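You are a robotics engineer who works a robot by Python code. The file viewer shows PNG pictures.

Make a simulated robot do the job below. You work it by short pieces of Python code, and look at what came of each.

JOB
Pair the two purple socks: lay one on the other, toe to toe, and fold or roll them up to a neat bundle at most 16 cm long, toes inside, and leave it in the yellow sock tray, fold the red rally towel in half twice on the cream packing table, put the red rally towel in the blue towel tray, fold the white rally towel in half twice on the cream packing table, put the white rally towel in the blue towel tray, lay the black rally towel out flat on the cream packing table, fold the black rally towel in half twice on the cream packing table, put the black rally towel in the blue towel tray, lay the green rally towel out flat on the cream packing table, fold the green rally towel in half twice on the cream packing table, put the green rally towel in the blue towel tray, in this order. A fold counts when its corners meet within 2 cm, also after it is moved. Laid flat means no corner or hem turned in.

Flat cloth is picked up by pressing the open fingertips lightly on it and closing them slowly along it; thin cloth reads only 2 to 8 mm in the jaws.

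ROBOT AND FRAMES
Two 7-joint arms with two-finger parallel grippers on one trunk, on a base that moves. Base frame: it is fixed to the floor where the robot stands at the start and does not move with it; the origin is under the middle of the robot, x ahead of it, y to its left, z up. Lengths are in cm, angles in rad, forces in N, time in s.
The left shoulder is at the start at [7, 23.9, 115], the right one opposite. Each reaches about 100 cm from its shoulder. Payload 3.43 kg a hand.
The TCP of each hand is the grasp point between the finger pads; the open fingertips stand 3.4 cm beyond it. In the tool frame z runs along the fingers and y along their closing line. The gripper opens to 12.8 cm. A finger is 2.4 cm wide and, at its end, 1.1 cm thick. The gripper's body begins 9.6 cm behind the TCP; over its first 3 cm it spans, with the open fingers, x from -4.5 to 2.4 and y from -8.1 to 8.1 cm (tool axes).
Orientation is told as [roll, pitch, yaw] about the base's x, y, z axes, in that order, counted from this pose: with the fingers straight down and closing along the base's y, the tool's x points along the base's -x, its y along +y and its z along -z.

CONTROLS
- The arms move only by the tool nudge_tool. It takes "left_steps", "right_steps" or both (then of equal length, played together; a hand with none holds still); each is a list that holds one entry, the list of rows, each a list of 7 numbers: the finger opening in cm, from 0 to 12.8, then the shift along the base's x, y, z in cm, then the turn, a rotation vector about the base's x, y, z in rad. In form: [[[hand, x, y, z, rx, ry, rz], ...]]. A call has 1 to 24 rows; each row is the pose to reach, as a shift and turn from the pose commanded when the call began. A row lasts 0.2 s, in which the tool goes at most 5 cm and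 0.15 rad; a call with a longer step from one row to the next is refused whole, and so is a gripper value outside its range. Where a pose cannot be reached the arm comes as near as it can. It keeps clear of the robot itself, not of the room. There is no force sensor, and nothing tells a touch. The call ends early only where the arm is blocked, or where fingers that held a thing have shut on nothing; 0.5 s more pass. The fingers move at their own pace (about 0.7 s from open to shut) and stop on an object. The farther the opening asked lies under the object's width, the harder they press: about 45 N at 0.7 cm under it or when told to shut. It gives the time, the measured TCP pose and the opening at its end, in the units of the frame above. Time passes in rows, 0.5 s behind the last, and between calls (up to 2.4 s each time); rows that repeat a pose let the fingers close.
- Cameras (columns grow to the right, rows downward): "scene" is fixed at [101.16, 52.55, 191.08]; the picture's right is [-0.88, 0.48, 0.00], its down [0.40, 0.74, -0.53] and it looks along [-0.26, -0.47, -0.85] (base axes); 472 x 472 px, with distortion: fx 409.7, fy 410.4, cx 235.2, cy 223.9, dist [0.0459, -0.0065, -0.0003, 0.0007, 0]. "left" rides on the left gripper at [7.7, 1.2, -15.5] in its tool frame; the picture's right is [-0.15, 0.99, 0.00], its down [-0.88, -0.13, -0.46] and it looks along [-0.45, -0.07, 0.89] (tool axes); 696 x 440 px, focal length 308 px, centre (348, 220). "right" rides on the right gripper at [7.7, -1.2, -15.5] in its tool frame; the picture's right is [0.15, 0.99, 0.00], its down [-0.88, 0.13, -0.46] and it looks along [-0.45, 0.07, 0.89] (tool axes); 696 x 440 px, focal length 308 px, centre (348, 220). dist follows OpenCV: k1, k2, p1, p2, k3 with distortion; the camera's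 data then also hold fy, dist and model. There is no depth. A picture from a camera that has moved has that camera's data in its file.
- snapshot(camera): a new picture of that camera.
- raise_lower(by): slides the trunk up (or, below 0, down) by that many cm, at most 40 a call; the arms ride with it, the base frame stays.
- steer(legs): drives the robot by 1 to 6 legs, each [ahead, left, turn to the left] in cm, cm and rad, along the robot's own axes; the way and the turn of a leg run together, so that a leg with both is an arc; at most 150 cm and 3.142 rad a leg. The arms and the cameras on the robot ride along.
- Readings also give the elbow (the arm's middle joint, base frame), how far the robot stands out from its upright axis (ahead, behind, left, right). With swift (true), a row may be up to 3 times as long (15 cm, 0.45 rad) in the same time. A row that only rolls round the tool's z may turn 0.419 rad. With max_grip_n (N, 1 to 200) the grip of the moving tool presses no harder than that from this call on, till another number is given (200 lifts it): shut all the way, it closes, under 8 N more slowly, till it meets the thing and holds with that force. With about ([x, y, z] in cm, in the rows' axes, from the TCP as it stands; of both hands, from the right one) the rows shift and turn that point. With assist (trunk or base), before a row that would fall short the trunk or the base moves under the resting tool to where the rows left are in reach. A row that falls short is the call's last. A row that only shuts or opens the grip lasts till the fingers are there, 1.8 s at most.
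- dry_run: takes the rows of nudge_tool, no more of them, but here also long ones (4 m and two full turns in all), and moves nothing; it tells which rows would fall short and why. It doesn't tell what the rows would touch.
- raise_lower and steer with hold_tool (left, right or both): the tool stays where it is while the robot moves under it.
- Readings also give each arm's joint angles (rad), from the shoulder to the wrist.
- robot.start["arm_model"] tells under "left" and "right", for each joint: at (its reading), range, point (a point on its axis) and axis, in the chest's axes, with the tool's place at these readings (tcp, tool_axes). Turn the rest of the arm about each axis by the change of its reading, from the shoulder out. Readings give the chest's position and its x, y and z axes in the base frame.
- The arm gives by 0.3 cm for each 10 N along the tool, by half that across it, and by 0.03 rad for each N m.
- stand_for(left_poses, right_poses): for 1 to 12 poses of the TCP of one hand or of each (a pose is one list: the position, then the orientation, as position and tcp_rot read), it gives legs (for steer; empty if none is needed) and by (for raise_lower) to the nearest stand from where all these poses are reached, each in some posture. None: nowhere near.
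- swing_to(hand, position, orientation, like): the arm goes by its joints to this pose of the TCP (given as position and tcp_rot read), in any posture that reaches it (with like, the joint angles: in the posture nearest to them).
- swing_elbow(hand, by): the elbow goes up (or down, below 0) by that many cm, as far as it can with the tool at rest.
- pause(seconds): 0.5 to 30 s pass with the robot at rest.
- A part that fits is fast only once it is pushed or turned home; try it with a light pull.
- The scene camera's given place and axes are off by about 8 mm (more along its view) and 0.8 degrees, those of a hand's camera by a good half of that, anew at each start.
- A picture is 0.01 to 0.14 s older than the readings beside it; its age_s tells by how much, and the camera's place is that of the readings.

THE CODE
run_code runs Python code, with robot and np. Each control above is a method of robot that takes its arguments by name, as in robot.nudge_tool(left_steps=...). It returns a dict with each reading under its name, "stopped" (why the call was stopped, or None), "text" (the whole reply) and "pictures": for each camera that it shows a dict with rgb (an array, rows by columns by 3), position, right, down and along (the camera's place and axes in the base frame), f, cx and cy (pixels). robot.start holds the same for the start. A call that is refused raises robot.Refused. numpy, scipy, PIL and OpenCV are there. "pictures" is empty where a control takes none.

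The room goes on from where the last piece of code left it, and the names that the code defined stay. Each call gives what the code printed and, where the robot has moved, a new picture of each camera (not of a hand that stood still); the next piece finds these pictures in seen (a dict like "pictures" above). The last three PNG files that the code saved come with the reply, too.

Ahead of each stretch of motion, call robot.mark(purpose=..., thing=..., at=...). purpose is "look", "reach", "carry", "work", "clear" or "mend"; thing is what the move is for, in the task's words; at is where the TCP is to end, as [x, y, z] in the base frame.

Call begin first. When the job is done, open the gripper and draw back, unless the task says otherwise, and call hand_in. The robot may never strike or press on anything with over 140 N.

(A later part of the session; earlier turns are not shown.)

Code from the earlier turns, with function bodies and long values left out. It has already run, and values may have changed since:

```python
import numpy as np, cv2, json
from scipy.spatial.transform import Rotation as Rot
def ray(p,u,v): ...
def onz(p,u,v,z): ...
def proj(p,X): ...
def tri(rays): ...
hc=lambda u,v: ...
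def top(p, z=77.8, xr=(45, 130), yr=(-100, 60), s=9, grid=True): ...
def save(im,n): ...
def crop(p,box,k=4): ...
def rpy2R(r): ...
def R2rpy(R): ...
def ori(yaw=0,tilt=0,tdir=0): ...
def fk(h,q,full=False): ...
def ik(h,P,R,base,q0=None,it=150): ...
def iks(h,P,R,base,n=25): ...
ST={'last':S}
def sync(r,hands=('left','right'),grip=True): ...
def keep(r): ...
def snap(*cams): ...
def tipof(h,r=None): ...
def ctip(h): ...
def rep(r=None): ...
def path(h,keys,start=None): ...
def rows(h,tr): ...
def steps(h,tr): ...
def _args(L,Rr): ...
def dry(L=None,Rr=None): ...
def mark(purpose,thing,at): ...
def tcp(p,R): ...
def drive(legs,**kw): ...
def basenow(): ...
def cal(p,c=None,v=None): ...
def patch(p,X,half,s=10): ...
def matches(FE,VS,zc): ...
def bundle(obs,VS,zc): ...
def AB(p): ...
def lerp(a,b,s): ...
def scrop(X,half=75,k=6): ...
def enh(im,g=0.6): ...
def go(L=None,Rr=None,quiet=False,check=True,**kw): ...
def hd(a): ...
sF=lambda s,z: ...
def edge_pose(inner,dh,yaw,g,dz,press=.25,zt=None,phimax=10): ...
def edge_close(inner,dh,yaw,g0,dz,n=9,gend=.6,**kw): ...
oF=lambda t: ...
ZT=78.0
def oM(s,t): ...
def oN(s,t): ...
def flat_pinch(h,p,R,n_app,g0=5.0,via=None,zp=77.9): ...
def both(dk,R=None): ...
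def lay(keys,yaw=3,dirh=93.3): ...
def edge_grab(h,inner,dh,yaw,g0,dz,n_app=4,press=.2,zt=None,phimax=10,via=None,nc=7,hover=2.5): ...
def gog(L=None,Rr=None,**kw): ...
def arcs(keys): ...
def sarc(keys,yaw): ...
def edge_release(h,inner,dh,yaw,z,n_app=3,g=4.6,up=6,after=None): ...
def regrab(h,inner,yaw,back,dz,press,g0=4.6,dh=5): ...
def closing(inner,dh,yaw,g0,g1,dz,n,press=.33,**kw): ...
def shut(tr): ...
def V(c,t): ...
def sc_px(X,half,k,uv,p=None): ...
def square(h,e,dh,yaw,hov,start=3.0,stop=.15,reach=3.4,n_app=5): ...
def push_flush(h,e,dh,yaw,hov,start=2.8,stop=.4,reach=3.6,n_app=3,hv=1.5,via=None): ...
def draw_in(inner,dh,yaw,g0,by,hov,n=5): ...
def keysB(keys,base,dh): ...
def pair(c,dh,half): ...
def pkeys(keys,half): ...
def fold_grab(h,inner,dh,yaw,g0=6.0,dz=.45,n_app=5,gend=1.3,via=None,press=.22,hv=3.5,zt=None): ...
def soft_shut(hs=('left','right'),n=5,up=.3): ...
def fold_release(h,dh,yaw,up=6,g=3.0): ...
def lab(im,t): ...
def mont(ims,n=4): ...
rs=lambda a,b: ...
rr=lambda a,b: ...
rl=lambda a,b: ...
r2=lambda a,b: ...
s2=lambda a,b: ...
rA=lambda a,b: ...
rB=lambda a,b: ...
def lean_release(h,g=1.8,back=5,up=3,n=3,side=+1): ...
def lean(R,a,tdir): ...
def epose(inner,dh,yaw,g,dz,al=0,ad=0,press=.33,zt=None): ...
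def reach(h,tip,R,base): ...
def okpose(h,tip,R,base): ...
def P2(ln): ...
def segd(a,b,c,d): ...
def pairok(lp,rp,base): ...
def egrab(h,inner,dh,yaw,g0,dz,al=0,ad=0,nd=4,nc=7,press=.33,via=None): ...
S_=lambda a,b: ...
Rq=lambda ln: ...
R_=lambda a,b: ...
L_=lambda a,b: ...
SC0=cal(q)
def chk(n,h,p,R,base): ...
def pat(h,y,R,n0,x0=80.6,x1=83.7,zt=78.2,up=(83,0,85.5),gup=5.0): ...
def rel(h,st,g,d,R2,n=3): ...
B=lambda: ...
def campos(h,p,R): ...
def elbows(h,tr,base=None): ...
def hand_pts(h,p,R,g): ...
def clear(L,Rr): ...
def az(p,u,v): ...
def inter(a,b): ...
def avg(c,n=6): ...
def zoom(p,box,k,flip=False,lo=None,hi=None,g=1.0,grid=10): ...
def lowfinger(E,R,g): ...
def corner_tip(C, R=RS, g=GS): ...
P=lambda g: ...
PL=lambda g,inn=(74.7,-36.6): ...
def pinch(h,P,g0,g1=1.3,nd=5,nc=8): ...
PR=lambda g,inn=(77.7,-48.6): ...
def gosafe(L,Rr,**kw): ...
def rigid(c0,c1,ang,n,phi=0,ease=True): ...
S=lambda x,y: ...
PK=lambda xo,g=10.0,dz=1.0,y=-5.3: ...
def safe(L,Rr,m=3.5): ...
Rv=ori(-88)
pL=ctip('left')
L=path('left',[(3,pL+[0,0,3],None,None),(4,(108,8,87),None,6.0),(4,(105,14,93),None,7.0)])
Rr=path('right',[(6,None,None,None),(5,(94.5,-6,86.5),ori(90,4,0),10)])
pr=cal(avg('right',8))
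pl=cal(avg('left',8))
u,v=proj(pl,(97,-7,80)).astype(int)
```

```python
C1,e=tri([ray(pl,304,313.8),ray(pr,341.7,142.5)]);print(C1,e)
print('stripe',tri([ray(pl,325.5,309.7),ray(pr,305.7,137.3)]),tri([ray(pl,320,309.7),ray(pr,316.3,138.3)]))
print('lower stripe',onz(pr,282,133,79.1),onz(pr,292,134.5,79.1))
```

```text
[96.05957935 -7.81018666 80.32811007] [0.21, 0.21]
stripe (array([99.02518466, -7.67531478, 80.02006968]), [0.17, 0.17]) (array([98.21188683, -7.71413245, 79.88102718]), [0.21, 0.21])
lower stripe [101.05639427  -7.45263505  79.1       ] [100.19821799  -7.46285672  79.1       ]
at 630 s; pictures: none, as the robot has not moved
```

```python
def leg_to(x,y,h):
    bx,by,bh,_=B();th=h-bh;d=Rot.from_euler('z',-(bh+th/2)).apply([x-bx,y-by,0])
    k=1 if abs(th)<1e-6 else (th/2)/np.sin(th/2)
    return [round(float(d[0]*k),2),round(float(d[1]*k),2),round(float(th),3)]
mark('reach','black rally towel',(82,-47,90))
lg=leg_to(26,-22,-.55);print(lg)
r=drive([lg]);print(r['text'])
```

```text
[-5.73, -9.97, -0.553]
t 631.8 stopped None base [25.56, -21.87, -0.556] chest z 114.71
  left tip [100.98 -35.15  92.97] err [0. 0. 0.] [0. 0. 0.] grip 7.02 q [ 1.75  0.65 -1.73  1.37  1.72 -1.55 -0.83] elb [86.9, -4.0, 120.6]
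  right tip [ 81.58 -46.72  86.47] err [0. 0. 0.] [0. 0. 0.] grip 10.02 q [ 1.65  0.1  -1.7   1.53  1.58 -1.43 -0.14] elb [55.3, -69.2, 117.6]
t: 631.8
left_position: [100.99, -35.14, 96.37]
left_tcp_rot: [-0.002, -0.004, -2.084]
left_grip_width: 7.02
left_joint angles: [1.747, 0.649, -1.728, 1.367, 1.717, -1.548, -0.827]
left_elbow: [86.9, -4.0, 120.6]
right_position: [81.37, -46.6, 89.86]
right_tcp_rot: [-0.07, -0.002, 1.019]
right_grip_width: 10.02
right_joint angles: [1.648, 0.096, -1.705, 1.527, 1.58, -1.433, -0.14]
right_elbow: [55.3, -69.2, 117.6]
trunk travel left (down, up): [-62.8, 31.2]
robot x, y, heading: [25.56, -21.87, -0.556]
stands out: [78.0, 30.0, 55.0, 31.0]
chest position: [26.49, -21.98, 114.71]
chest axes: [[0.8514, -0.5245, -0.0049], [0.5245, 0.8514, -0.0022], [0.0054, -0.0007, 1.0]]
at 632 s; pictures: scene, right, left
```

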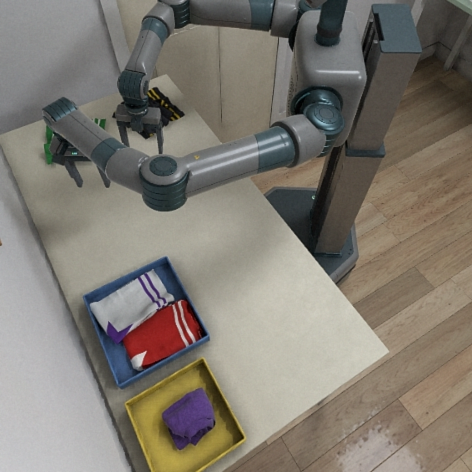

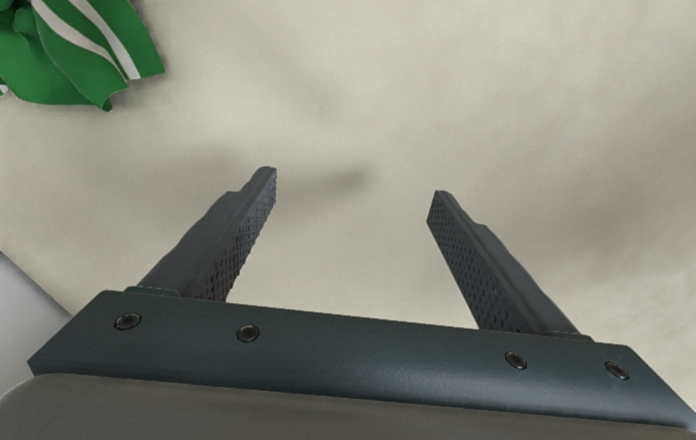

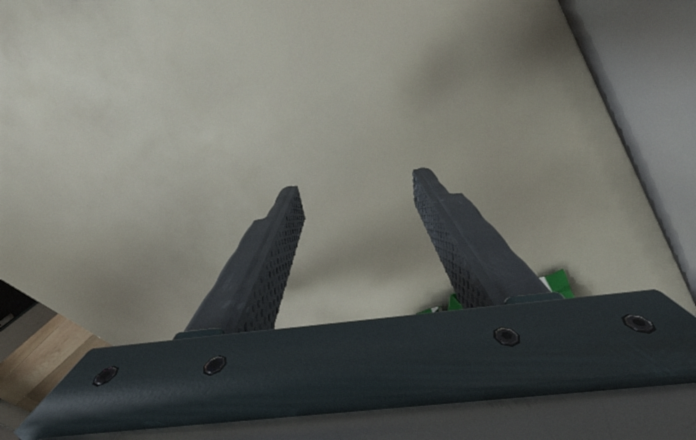

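```python
mark('reach','black rally towel',(62,-61,89))
Rr=path('right',[(12,(62.5,-61,86.5),lean(ori(0),5,0),5.0)])
L=path('left',[(12,(78,-58,87.5),lean(ori(-180),6,180),5.0)])
print(elbows('right',Rr));safe(L,Rr);r=go(L,Rr);print(r['stands out'])
pr=cal(avg('right',4));pl=cal(avg('left',4))
save(np.vstack([enh(pl['rgb'],.55),enh(pr['rgb'],.55)]),'a.png')
save(np.hstack([enh(top(pl,78.4,xr=(55,88),yr=(-78,-54),s=30),.5),enh(top(pr,78.4,xr=(55,88),yr=(-78,-54),s=30),.5)]),'b.png')
```

```text
[(-70, 117, 0.0), (-72, 118, 0.0), (-73, 118, 0.0), (-75, 118, 0.0), (-76, 118, 0.0), (-78, 118, 0.0), (-79, 118, 0.0), (-80, 118, 0.0), (-82, 118, 0.0), (-83, 118, 0.0), (-84, 118, 0.0), (-85, 118, 0.0)]
clear 9.2 [(np.float64(2.73), 0.088), (np.float64(2.0), 0.085)]
t 635.4 stopped None base [25.55, -21.88, -0.556] chest z 114.6
  left tip [ 77.86 -58.26  87.58] err [-0.14 -0.26  0.08] [ 0.     0.    -0.002] grip 5.01 q [ 1.63  0.17 -1.66  1.36  1.74 -1.48 -1.41] elb [82.81, -24.3, 116.8]
  right tip [ 62.43 -61.16  86.52] err [-0.07 -0.17  0.02] [ 0.002 -0.002  0.002] grip 5.01 q [ 1.66  0.68 -1.72  2.15  1.51 -1.4   0.92] elb [36.5, -85.2, 117.4]
[75.0, 30.0, 35.0, 56.0]
at 635 s; pictures: scene, right, left, a.png, b.png
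```

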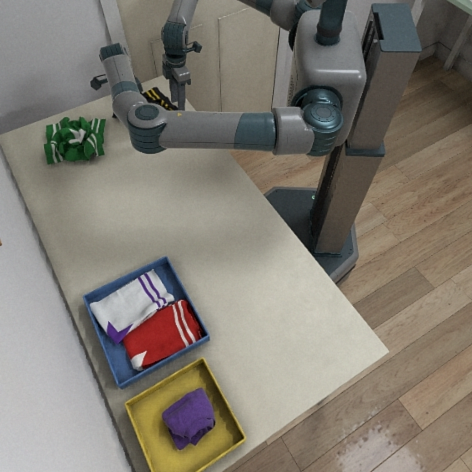

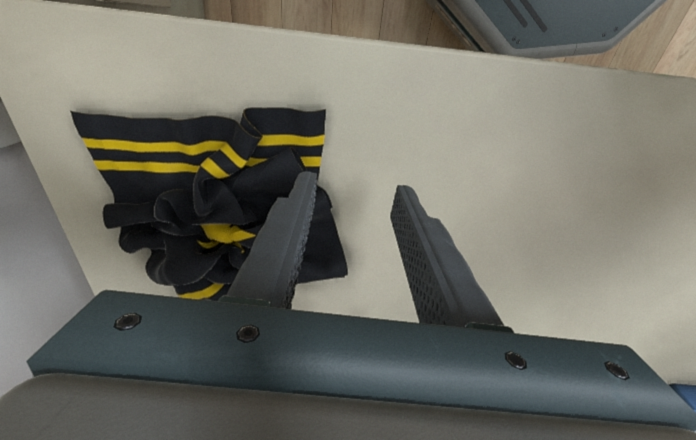

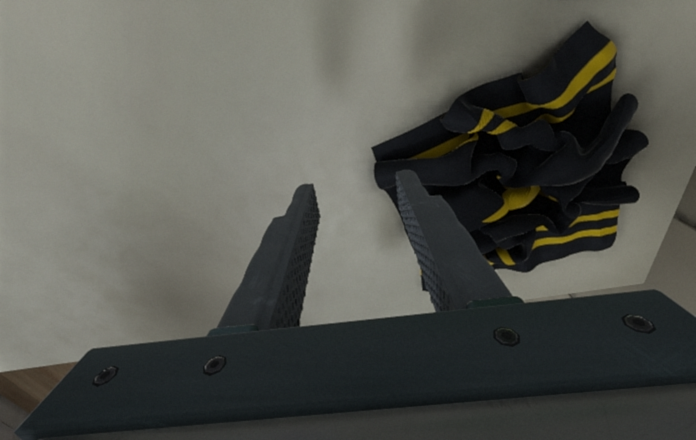

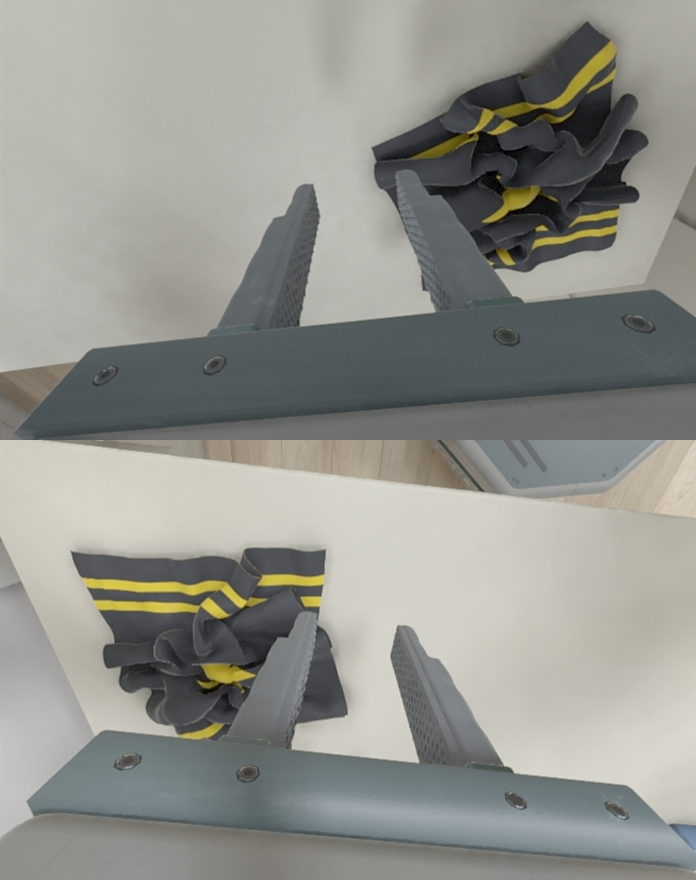

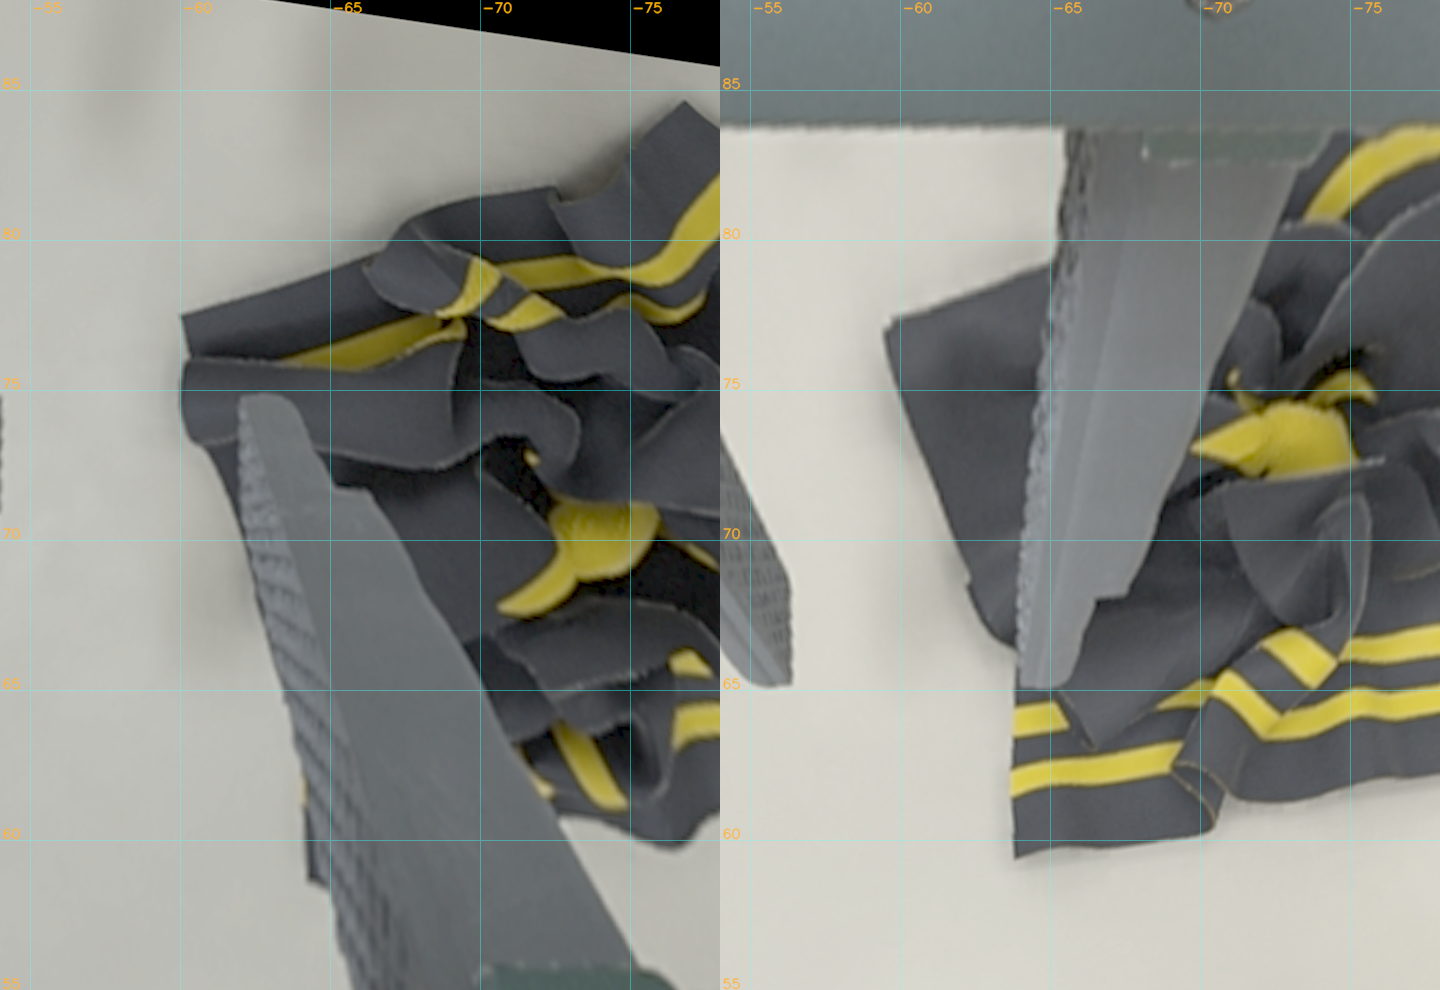

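```python
pr=cal(avg('right',12));pl=cal(avg('left',12))
save(zoom(pl,(360,105,480,215),9,lo=5,hi=110,g=.7),'a.png')
save(zoom(pr,(270,95,360,295),6,lo=10,hi=120,g=.7),'b.png')
print(pl['position'],pr['position'])
for z in (78.2,79,80,81): print(z,onz(pl,372.5,148,z).round(2),onz(pl,376,164,z).round(2),onz(pr,346.5,275,z).round(2),onz(pr,347.5,264,z).round(2),onz(SC0,145.5,138.3,z).round(2))
```

```text
[ 87.29511492 -58.9910267  105.27032673] [ 53.28535854 -62.54293398 104.65526657]
78.2 [ 77.34 -60.12  78.2 ] [ 75.74 -60.28  78.2 ] [ 77.29 -59.44  78.2 ] [ 75.65 -59.56  78.2 ] [ 77.13 -60.23  78.2 ]
79 [ 77.63 -60.09  79.  ] [ 76.08 -60.25  79.  ] [ 76.57 -59.53  79.  ] [ 74.97 -59.65  79.  ] [ 77.3  -59.43  79.  ]
80 [ 78.   -60.05  80.  ] [ 76.51 -60.2   80.  ] [ 75.66 -59.65  80.  ] [ 74.13 -59.76  80.  ] [ 77.51 -58.44  80.  ]
81 [ 78.37 -60.01  81.  ] [ 76.94 -60.15  81.  ] [ 74.75 -59.76  81.  ] [ 73.28 -59.88  81.  ] [ 77.72 -57.44  81.  ]
at 635 s; pictures: a.png, b.png
```

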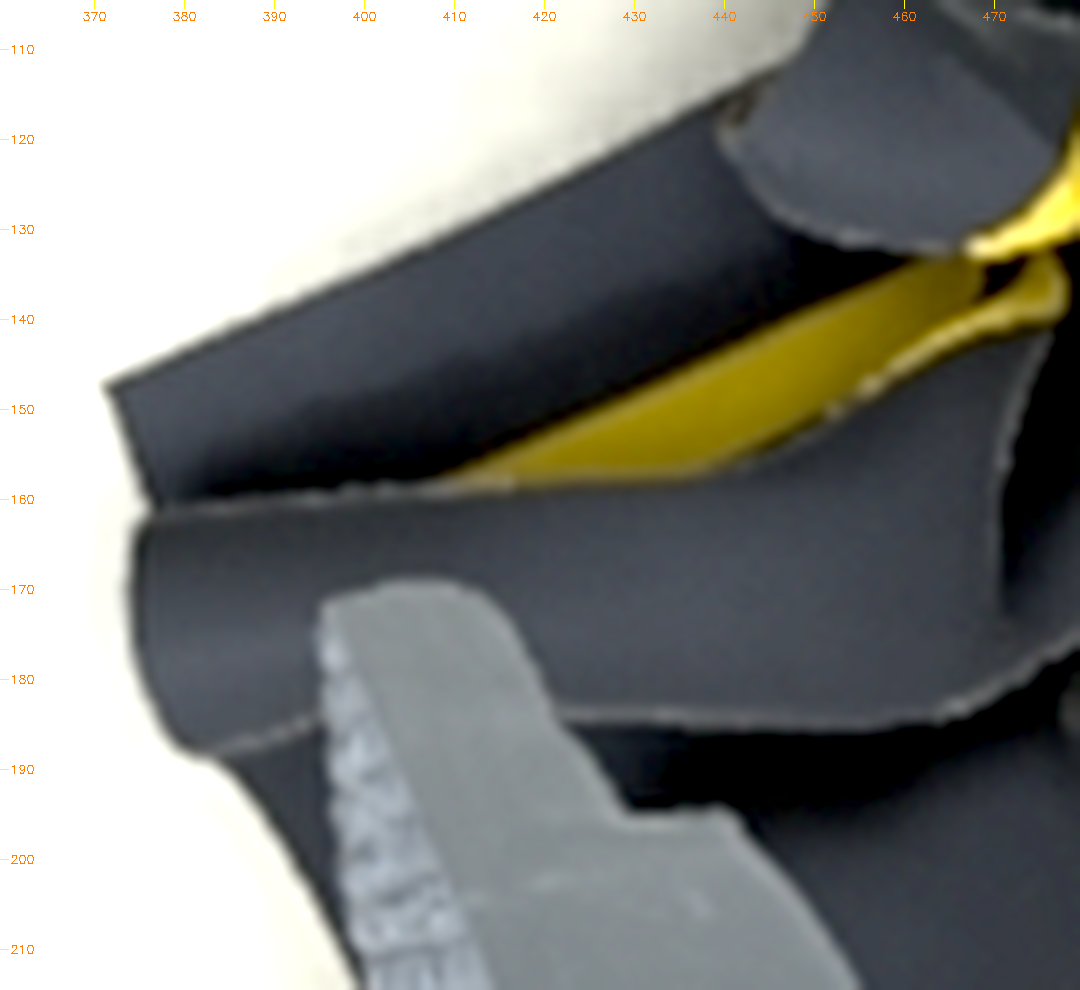

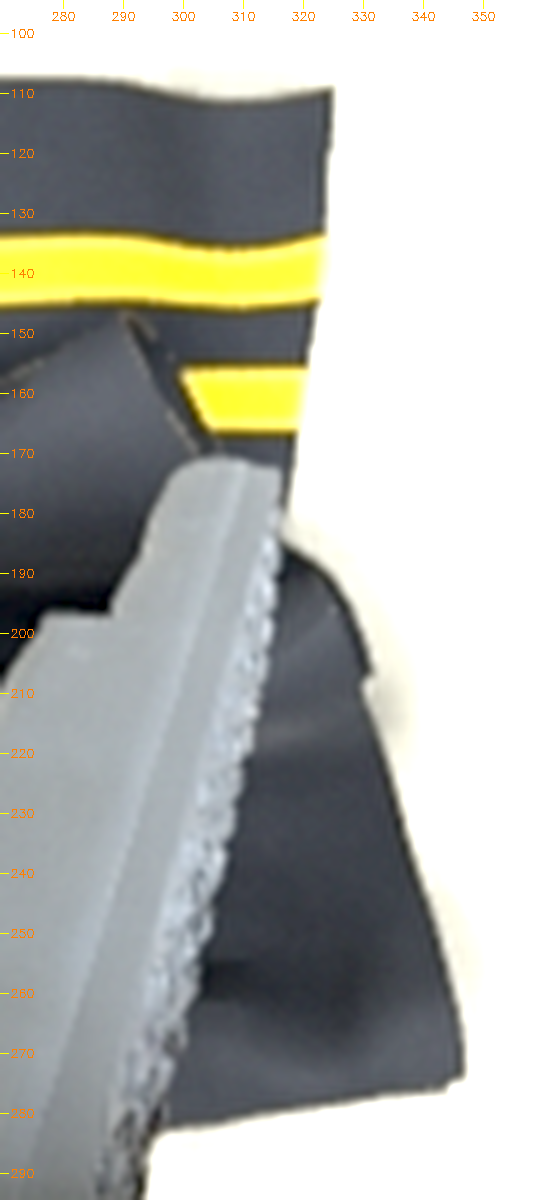

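```python
print(ZT)
innL=np.array([77.0,-63.0]);innR=np.array([61.25,-66.65])
p0,R0,_=epose(innL,-75,-165,4.8,.1,5,195)
wv=np.array([.966,.26,0])
L=egrab('left',innL,-75,-165,4.8,.1,5,195,nd=2,via=[(5,p0+1.5*wv+[0,0,3],R0,4.8),(2,p0+1.2*wv+[0,0,1.0],None,None),(2,p0+.1*wv+[0,0,.75],None,None)])
p1,R1,_=epose(innR,-90,0,4.8,.1,3,0)
Rr=egrab('right',innR,-90,0,4.8,.1,3,0,nd=4,via=[(7,p1+[-.5,0,2.5],R1,4.8)])
mark('reach','black rally towel',tcp(Rr[-1][0],Rr[-1][1]))
print(elbows('right',Rr)[::3]);safe(L,Rr);r=go(L,Rr,max_grip_n=20)
pr=cal(avg('right',4));pl=cal(avg('left',4))
save(np.hstack([zoom(pl,(270,90,470,250),4,g=.6),zoom(pr,(230,90,430,250),4,g=.6)]),'a.png')
```

```text
78.0
[(-85, 117, 0.0), (-86, 115, 0.0), (-86, 114, 0.0), (-85, 113, 0.0), (-85, 113, 0.0), (-86, 113, 0.0), (-86, 113, 0.0)]
clear 6.4 [(np.float64(1.68), 0.053), (np.float64(1.34), 0.015)]
t 640.6 stopped None base [25.55, -21.88, -0.556] chest z 114.74
  left tip [ 76.76 -62.94  78.25] err [-0.17 -0.22  0.13] [-0.002 -0.001  0.004] grip 0.45 q [ 1.5   0.09 -1.72  1.28  1.6  -1.31 -1.13] elb [81.1, -27.2, 111.2]
  right tip [ 61.19 -66.48  78.18] err [-0.06 -0.15  0.09] [ 0.007 -0.002  0.002] grip 0.27 q [ 1.56  0.73 -1.83  2.07  1.35 -1.35  0.83] elb [34.5, -86.1, 113.4]
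at 641 s; pictures: scene, right, left, a.png
```

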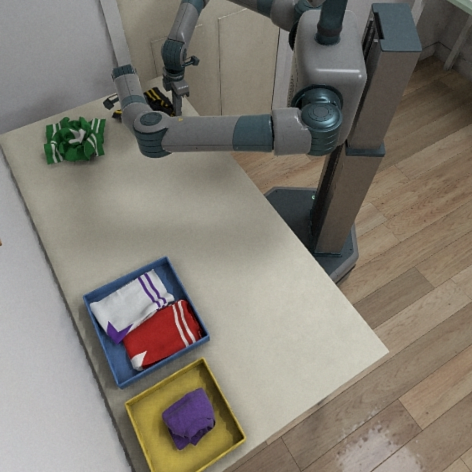

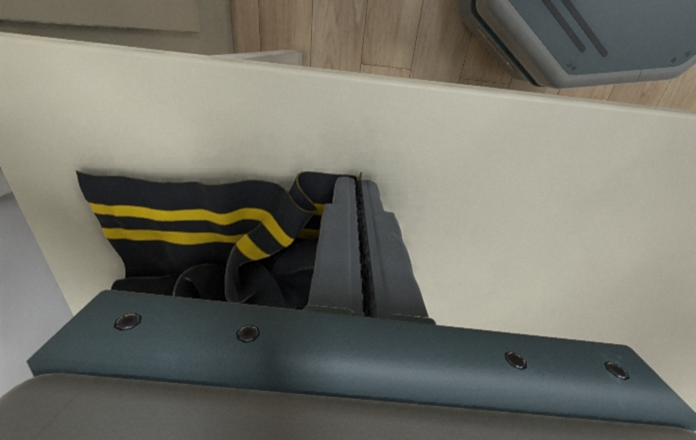

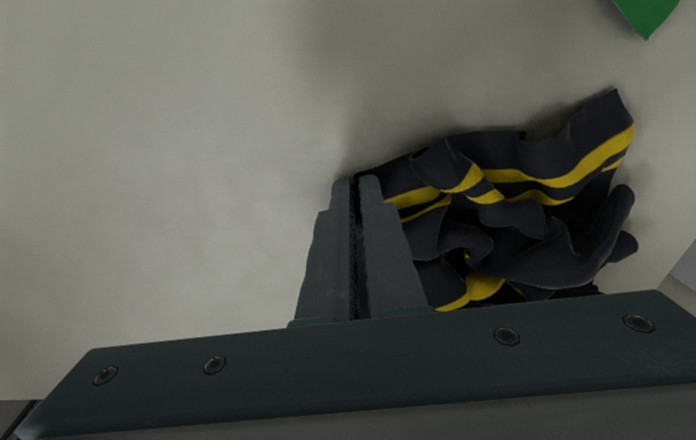

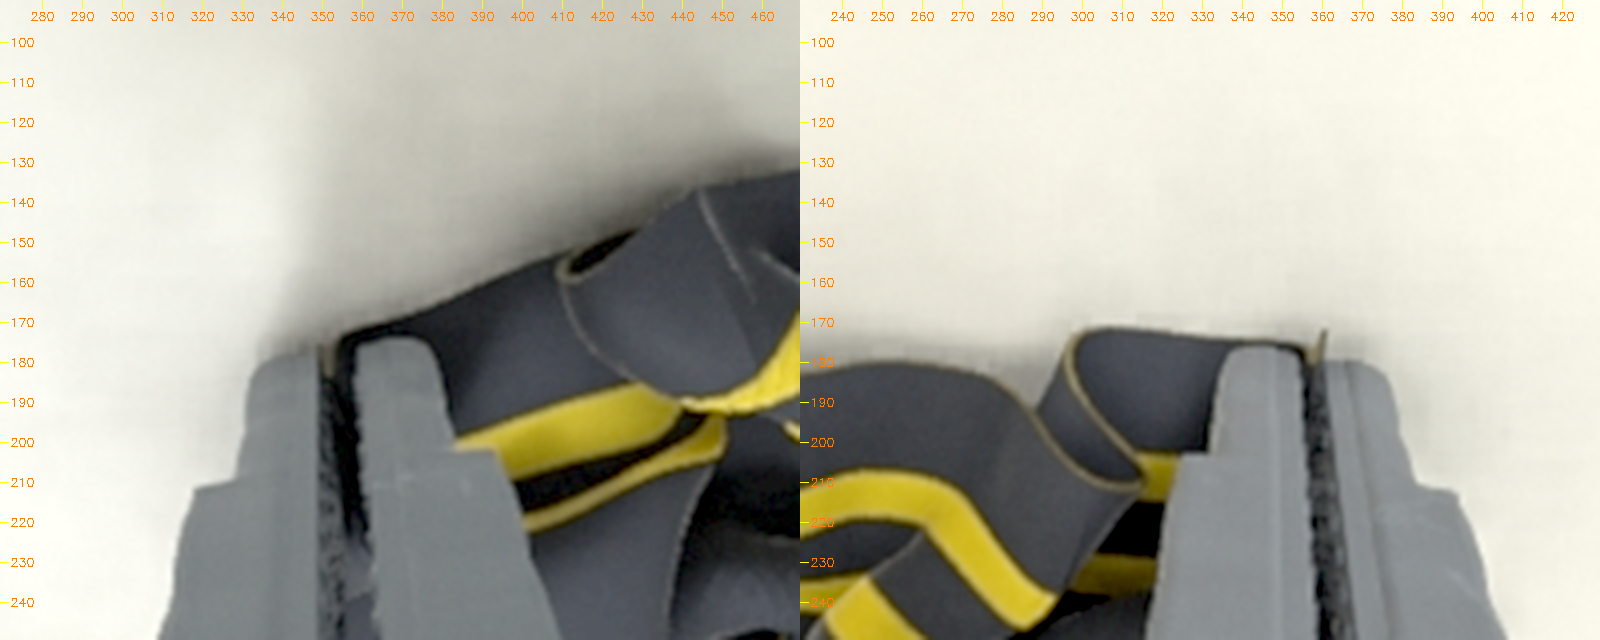

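```python
mark('work','black rally towel',(58,-60,104))
Rr=path('right',[(4,(60.3,-64.5,84),None,None),(7,(58.5,-60,101),ori(17),None)])
L=path('left',[(4,(79.5,-60,84),None,None),(7,(86,-51.5,101),ori(-163),None)])
print(elbows('right',Rr)[::3]);safe(L,Rr);print(gosafe(L,Rr))
pr=cal(avg('right',4));pl=cal(avg('left',4));s=avg('scene',4)
save(np.vstack([enh(pl['rgb'],.55),enh(pr['rgb'],.55)]),'a.png')
save(enh(scrop((72,-58,92),80,6),.6),'b.png')
```

```text
[(-86, 114, 0.0), (-86, 117, 0.0), (-85, 120, 0.0), (-84, 125, 0.0)]
clear 7.5 [(np.float64(3.46), 0.016), (np.float64(3.05), 0.044)]
t 644.1 stopped None base [25.55, -21.88, -0.556] chest z 114.78
  left tip [ 85.89 -51.55 101.06] err [-0.11 -0.06  0.06] [0.003 0.001 0.002] grip 0.45 q [ 1.83  0.32 -1.62  1.39  1.8  -1.64 -1.22] elb [84.2, -17.6, 125.2]
  right tip [ 58.42 -60.15 101.06] err [-0.07 -0.16  0.06] [0.003 0.003 0.   ] grip 0.27 q [ 1.91  0.68 -1.59  2.14  1.9  -1.6   0.61] elb [34.7, -84.3, 126.4]
None
at 645 s; pictures: scene, right, left, a.png, b.png
```

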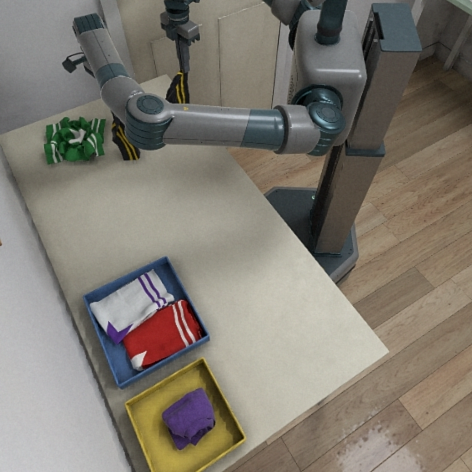

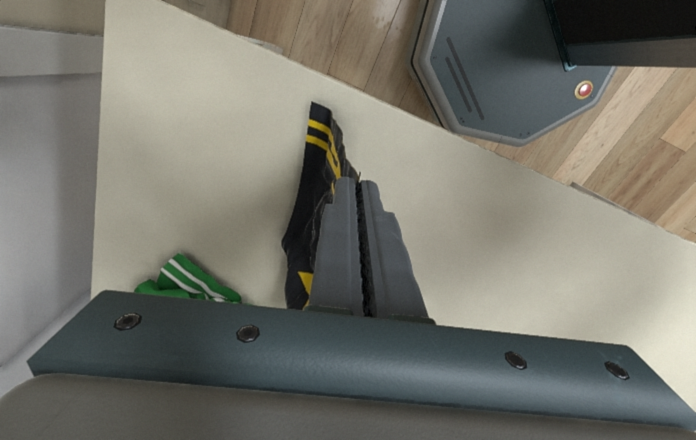

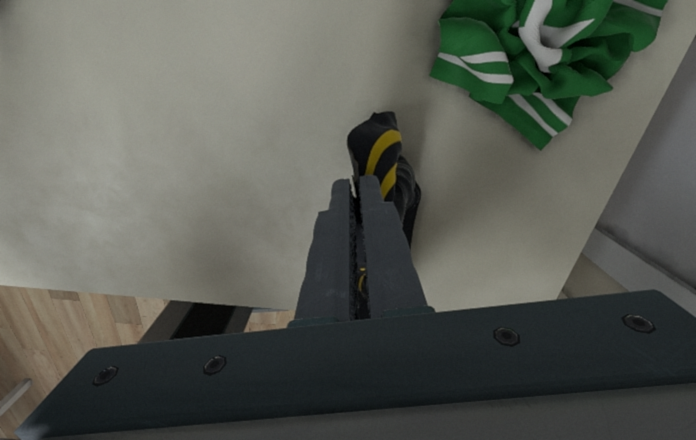

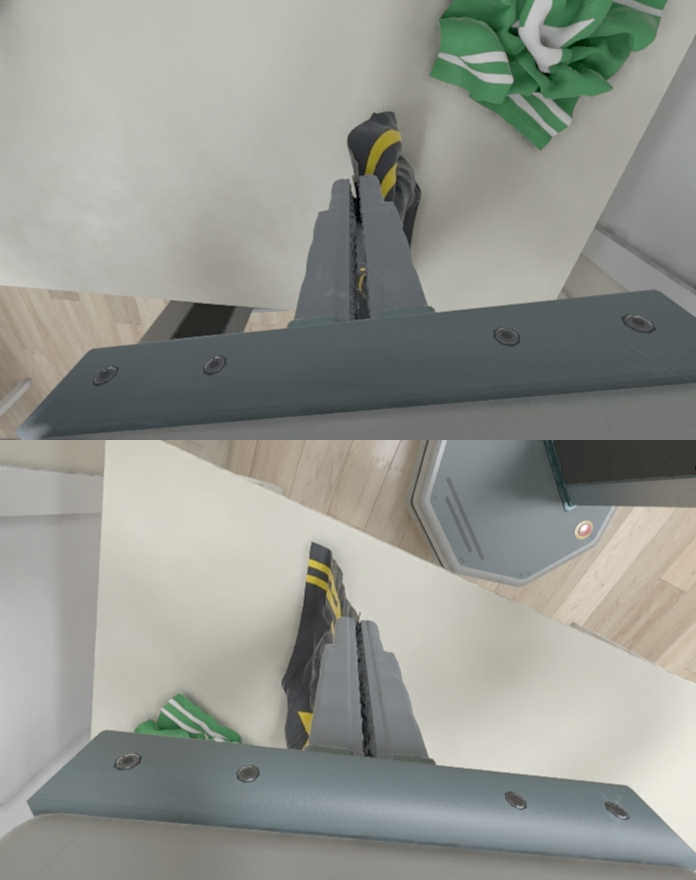

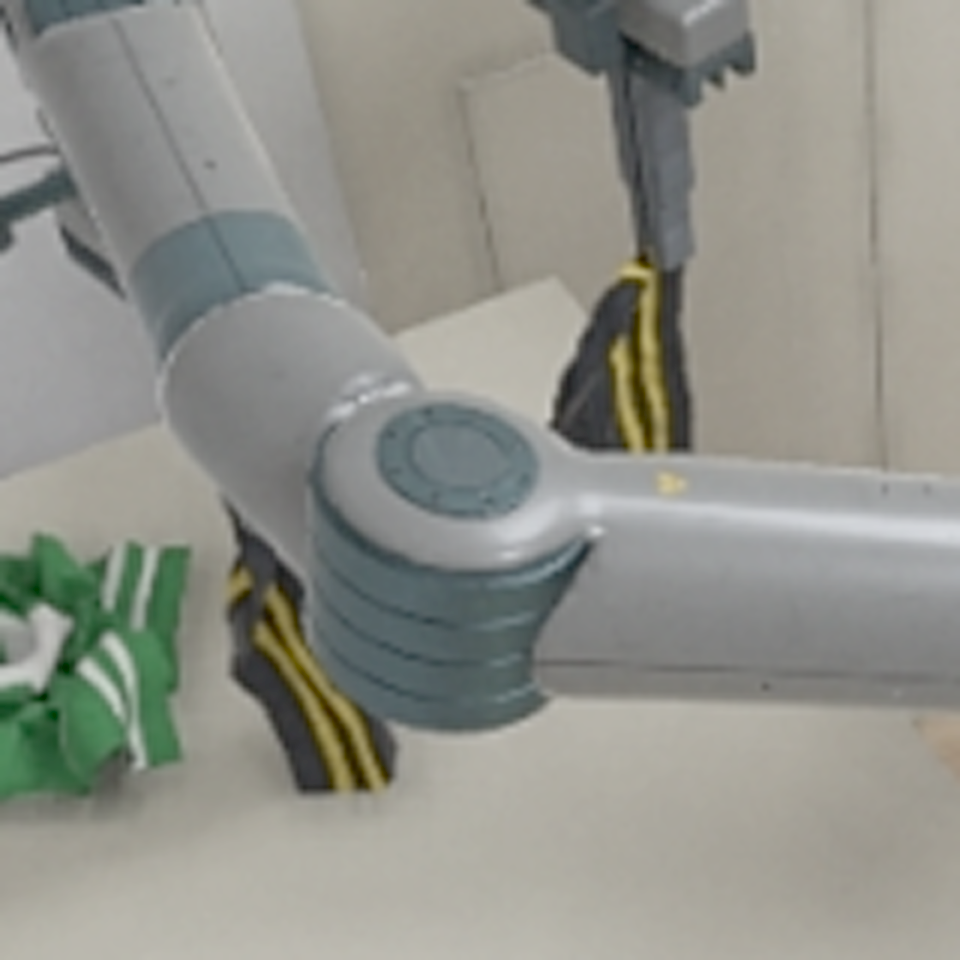

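```python
mark('carry','black rally towel',(64,-61,112))
Rr=path('right',[(6,(63.5,-61.5,109),ori(39),None)])
L=path('left',[(6,(88,-41.5,109),ori(-141),None)])
print(elbows('right',Rr)[::2]);safe(L,Rr);print(gosafe(L,Rr,quiet=True))
mark('carry','black rally towel',(75,-50,112))
lg=leg_to(21,-35,0);print(lg)
r=drive([lg])
pr=cal(avg('right',4));pl=cal(avg('left',4));s=avg('scene',6)
save(np.vstack([enh(pl['rgb'],.55),enh(pr['rgb'],.55)]),'a.png')
save(enh(scrop((80,-35,98),80,6),.6),'b.png')
```

```text
[(-84, 127, 0.0), (-83, 128, 0.0), (-82, 129, 0.0)]
clear 19.9 [(np.float64(2.16), 0.064), (np.float64(1.59), 0.064)]
None
[-0.78, -14.05, 0.556]
t 649.4 stopped None base [21.46, -34.98, 0.006] chest z 114.73
  left tip [ 84.39 -18.79 108.99] err [0. 0. 0.] [0. 0. 0.] grip 0.45 q [ 1.96  0.52 -1.61  1.53  1.9  -1.74 -0.88] elb [64.0, 7.7, 129.5]
  right tip [ 74.3  -48.75 109.03] err [0. 0. 0.] [0. 0. 0.] grip 0.27 q [ 1.95  0.6  -1.48  1.88  1.96 -1.75  0.1 ] elb [63.2, -80.1, 128.9]
at 651 s; pictures: scene, right, left, a.png, b.png
```

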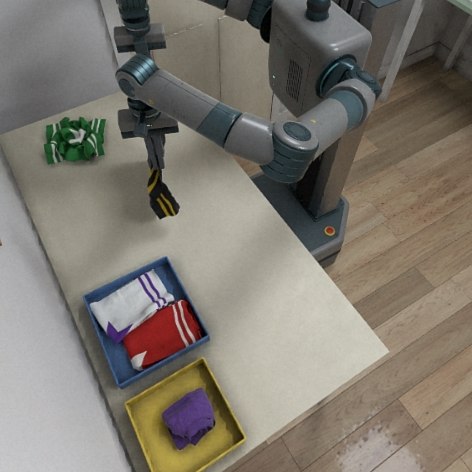

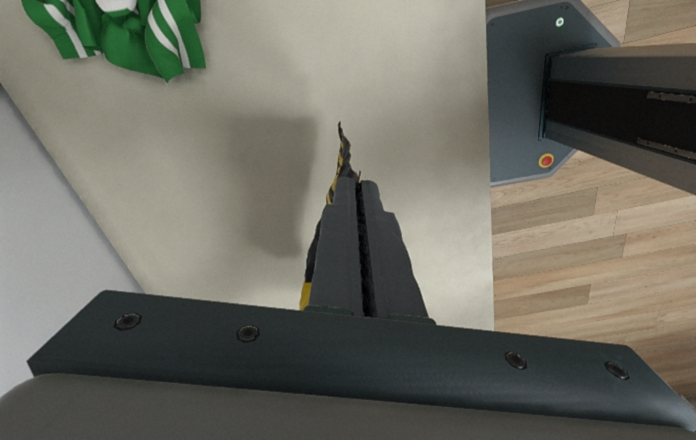

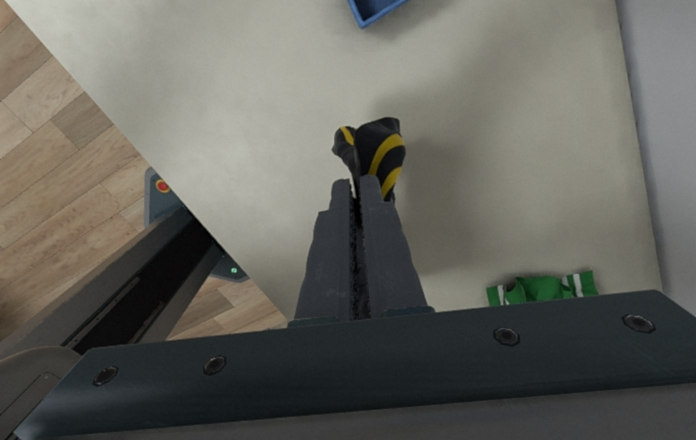

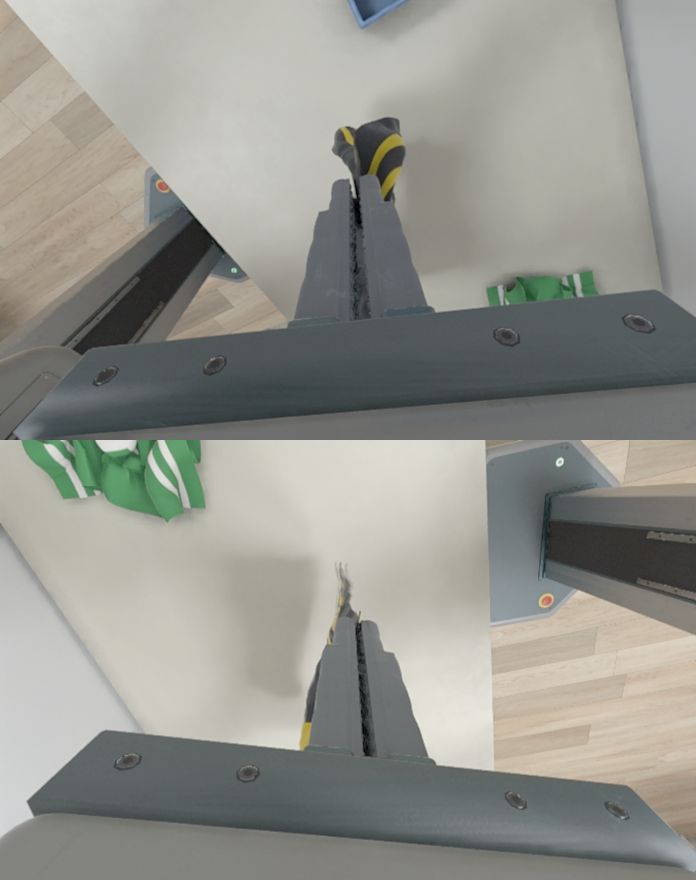

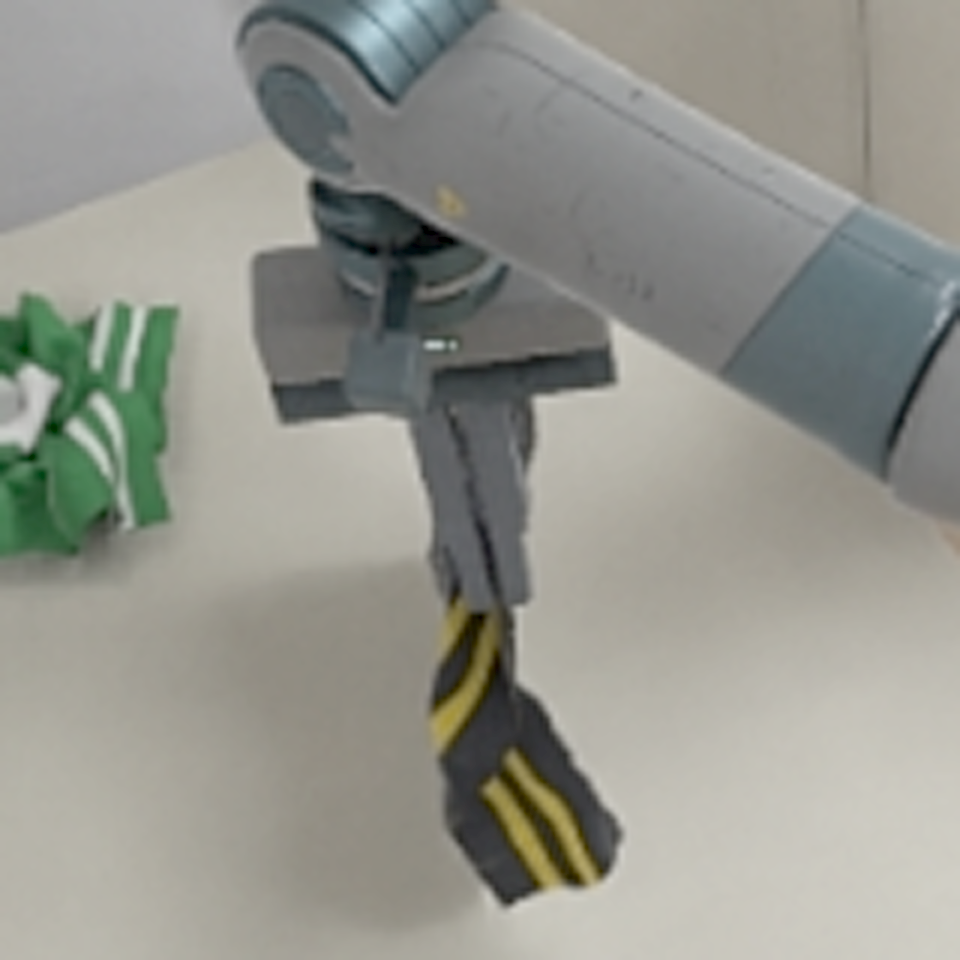

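```python
pr=cal(avg('right',12));pl=cal(avg('left',12))
save(np.hstack([zoom(pl,(310,105,420,325),5,lo=0,hi=100,g=.6),zoom(pr,(290,105,400,325),5,lo=0,hi=100,g=.6)]),'a.png')
s=avg('scene',12);u,v=proj(cal(s),(84,-19,95)).astype(int)
save(zoom(s,(u-30,v-40,u+30,v+40),12,g=.6),'b.png')
print(ST['last']['left_grip_width'])
```

```text
0.45
at 651 s; pictures: a.png, b.png
```

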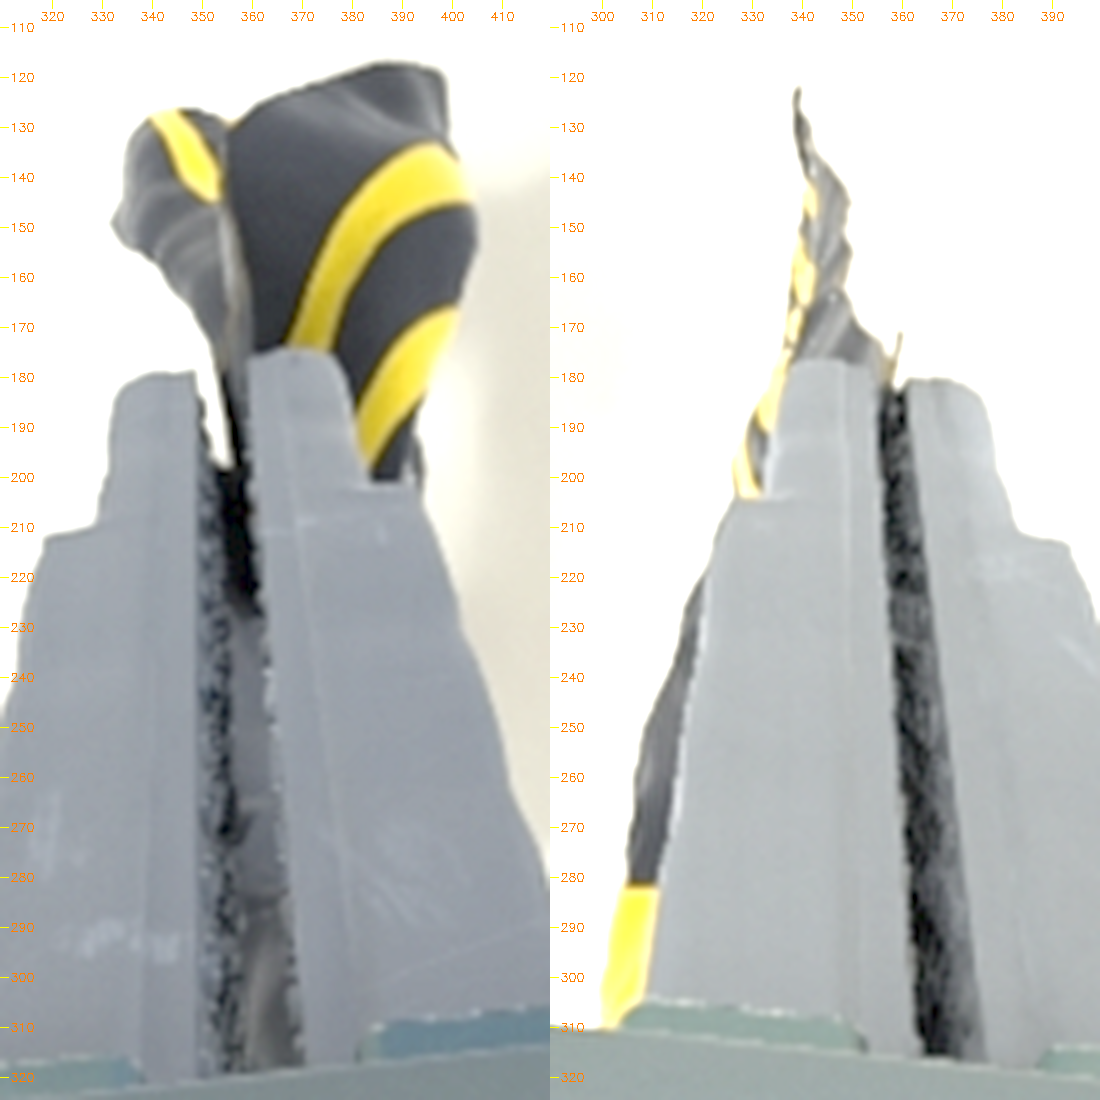

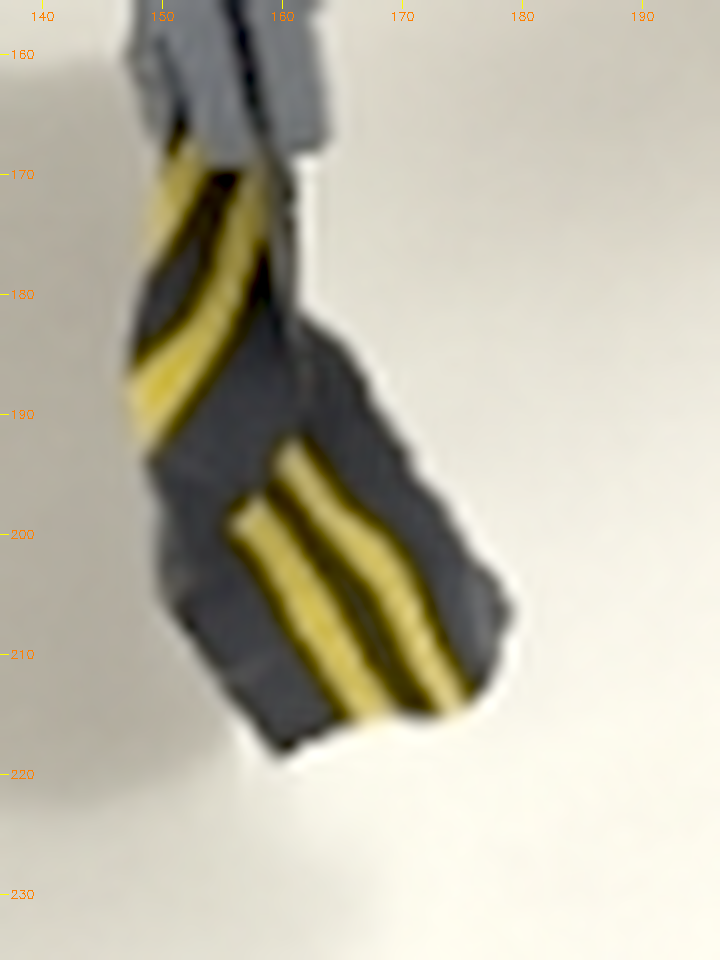

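```python
mark('work','black rally towel',(78,-52,92))
yl,yr=-20.6,-52.2
Rr=path('right',[(8,(96,yr,107),ori(90),None),(3,(93,yr,103),None,None),(7,(76,yr,90),ori(90,10,0),None)])
L=path('left',[(8,(96,yl,107),ori(-90),None),(3,(93,yl,103),None,None),(7,(76,yl,90),ori(-90,10,0),None)])
print([round(np.linalg.norm(a[0]-b[0]),1) for a,b in zip(L,Rr)])
safe(L,Rr);print(gosafe(L,Rr))
pr=cal(avg('right',4));pl=cal(avg('left',4));s=avg('scene',6)
save(np.vstack([enh(pl['rgb'],.55),enh(pr['rgb'],.55)]),'a.png')
save(enh(scrop((84,-35,84),70,7),.6),'b.png')
```

```text
[np.float64(31.3), np.float64(31.2), np.float64(31.2), np.float64(31.3), np.float64(31.4), np.float64(31.5), np.float64(31.6), np.float64(31.6), np.float64(31.6), np.float64(31.6), np.float64(31.6), np.float64(31.6), np.float64(31.6), np.float64(31.6), np.float64(31.6), np.float64(31.6), np.float64(31.6), np.float64(31.6)]
clear 22.1 [(np.float64(4.02), 0.042), (np.float64(5.13), 0.041)]
Traceback (most recent call last):
  File "code233", line 6, in <module>
    safe(L,Rr);print(gosafe(L,Rr))
                     ~~~~~~^^^^^^
  File "code192", line 10, in gosafe
    try: go(L,Rr,**kw);return None
         ~~^^^^^^^^^^^
  File "code19", line 5, in go
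    a,b=steps(h,t);assert kw.get('swift') or (a<=5 and b<=.15),(h,a,b)
                          ^^^^^^^^^^^^^^^^^^^^^^^^^^^^^^^^^^^^
AssertionError: ('right', np.float64(5.13), 0.041)
at 651 s; pictures: none, as the robot has not moved
```

```python
Rr=path('right',[(10,(96,yr,107),ori(90),None),(3,(93,yr,103),None,None),(7,(76,yr,90),ori(90,10,0),None)])
L=path('left',[(10,(96,yl,107),ori(-90),None),(3,(93,yl,103),None,None),(7,(76,yl,90),ori(-90,10,0),None)])
safe(L,Rr);print(gosafe(L,Rr))
pr=cal(avg('right',4));pl=cal(avg('left',4));s=avg('scene',6)
save(np.vstack([enh(pl['rgb'],.55),enh(pr['rgb'],.55)]),'a.png')
save(enh(scrop((84,-35,84),70,7),.6),'b.png')
```

```text
clear 22.1 [(np.float64(4.02), 0.033), (np.float64(4.38), 0.033)]
t 656.5 stopped None base [21.46, -34.99, 0.006] chest z 114.83
  left tip [ 76.08 -20.68  90.03] err [ 0.08 -0.09  0.03] [ 0.004  0.002 -0.002] grip 0.45 q [ 1.78  0.64 -1.77  2.12  1.49 -1.4  -0.09] elb [63.8, 12.0, 121.6]
  right tip [ 76.   -52.29  89.99] err [ 0.01 -0.08 -0.01] [-0.002  0.004 -0.004] grip 0.27 q [ 1.65  0.73 -1.61  2.15  1.45 -1.53 -0.14] elb [62.6, -85.0, 117.3]
None
at 656 s; pictures: scene, right, left, a.png, b.png
```

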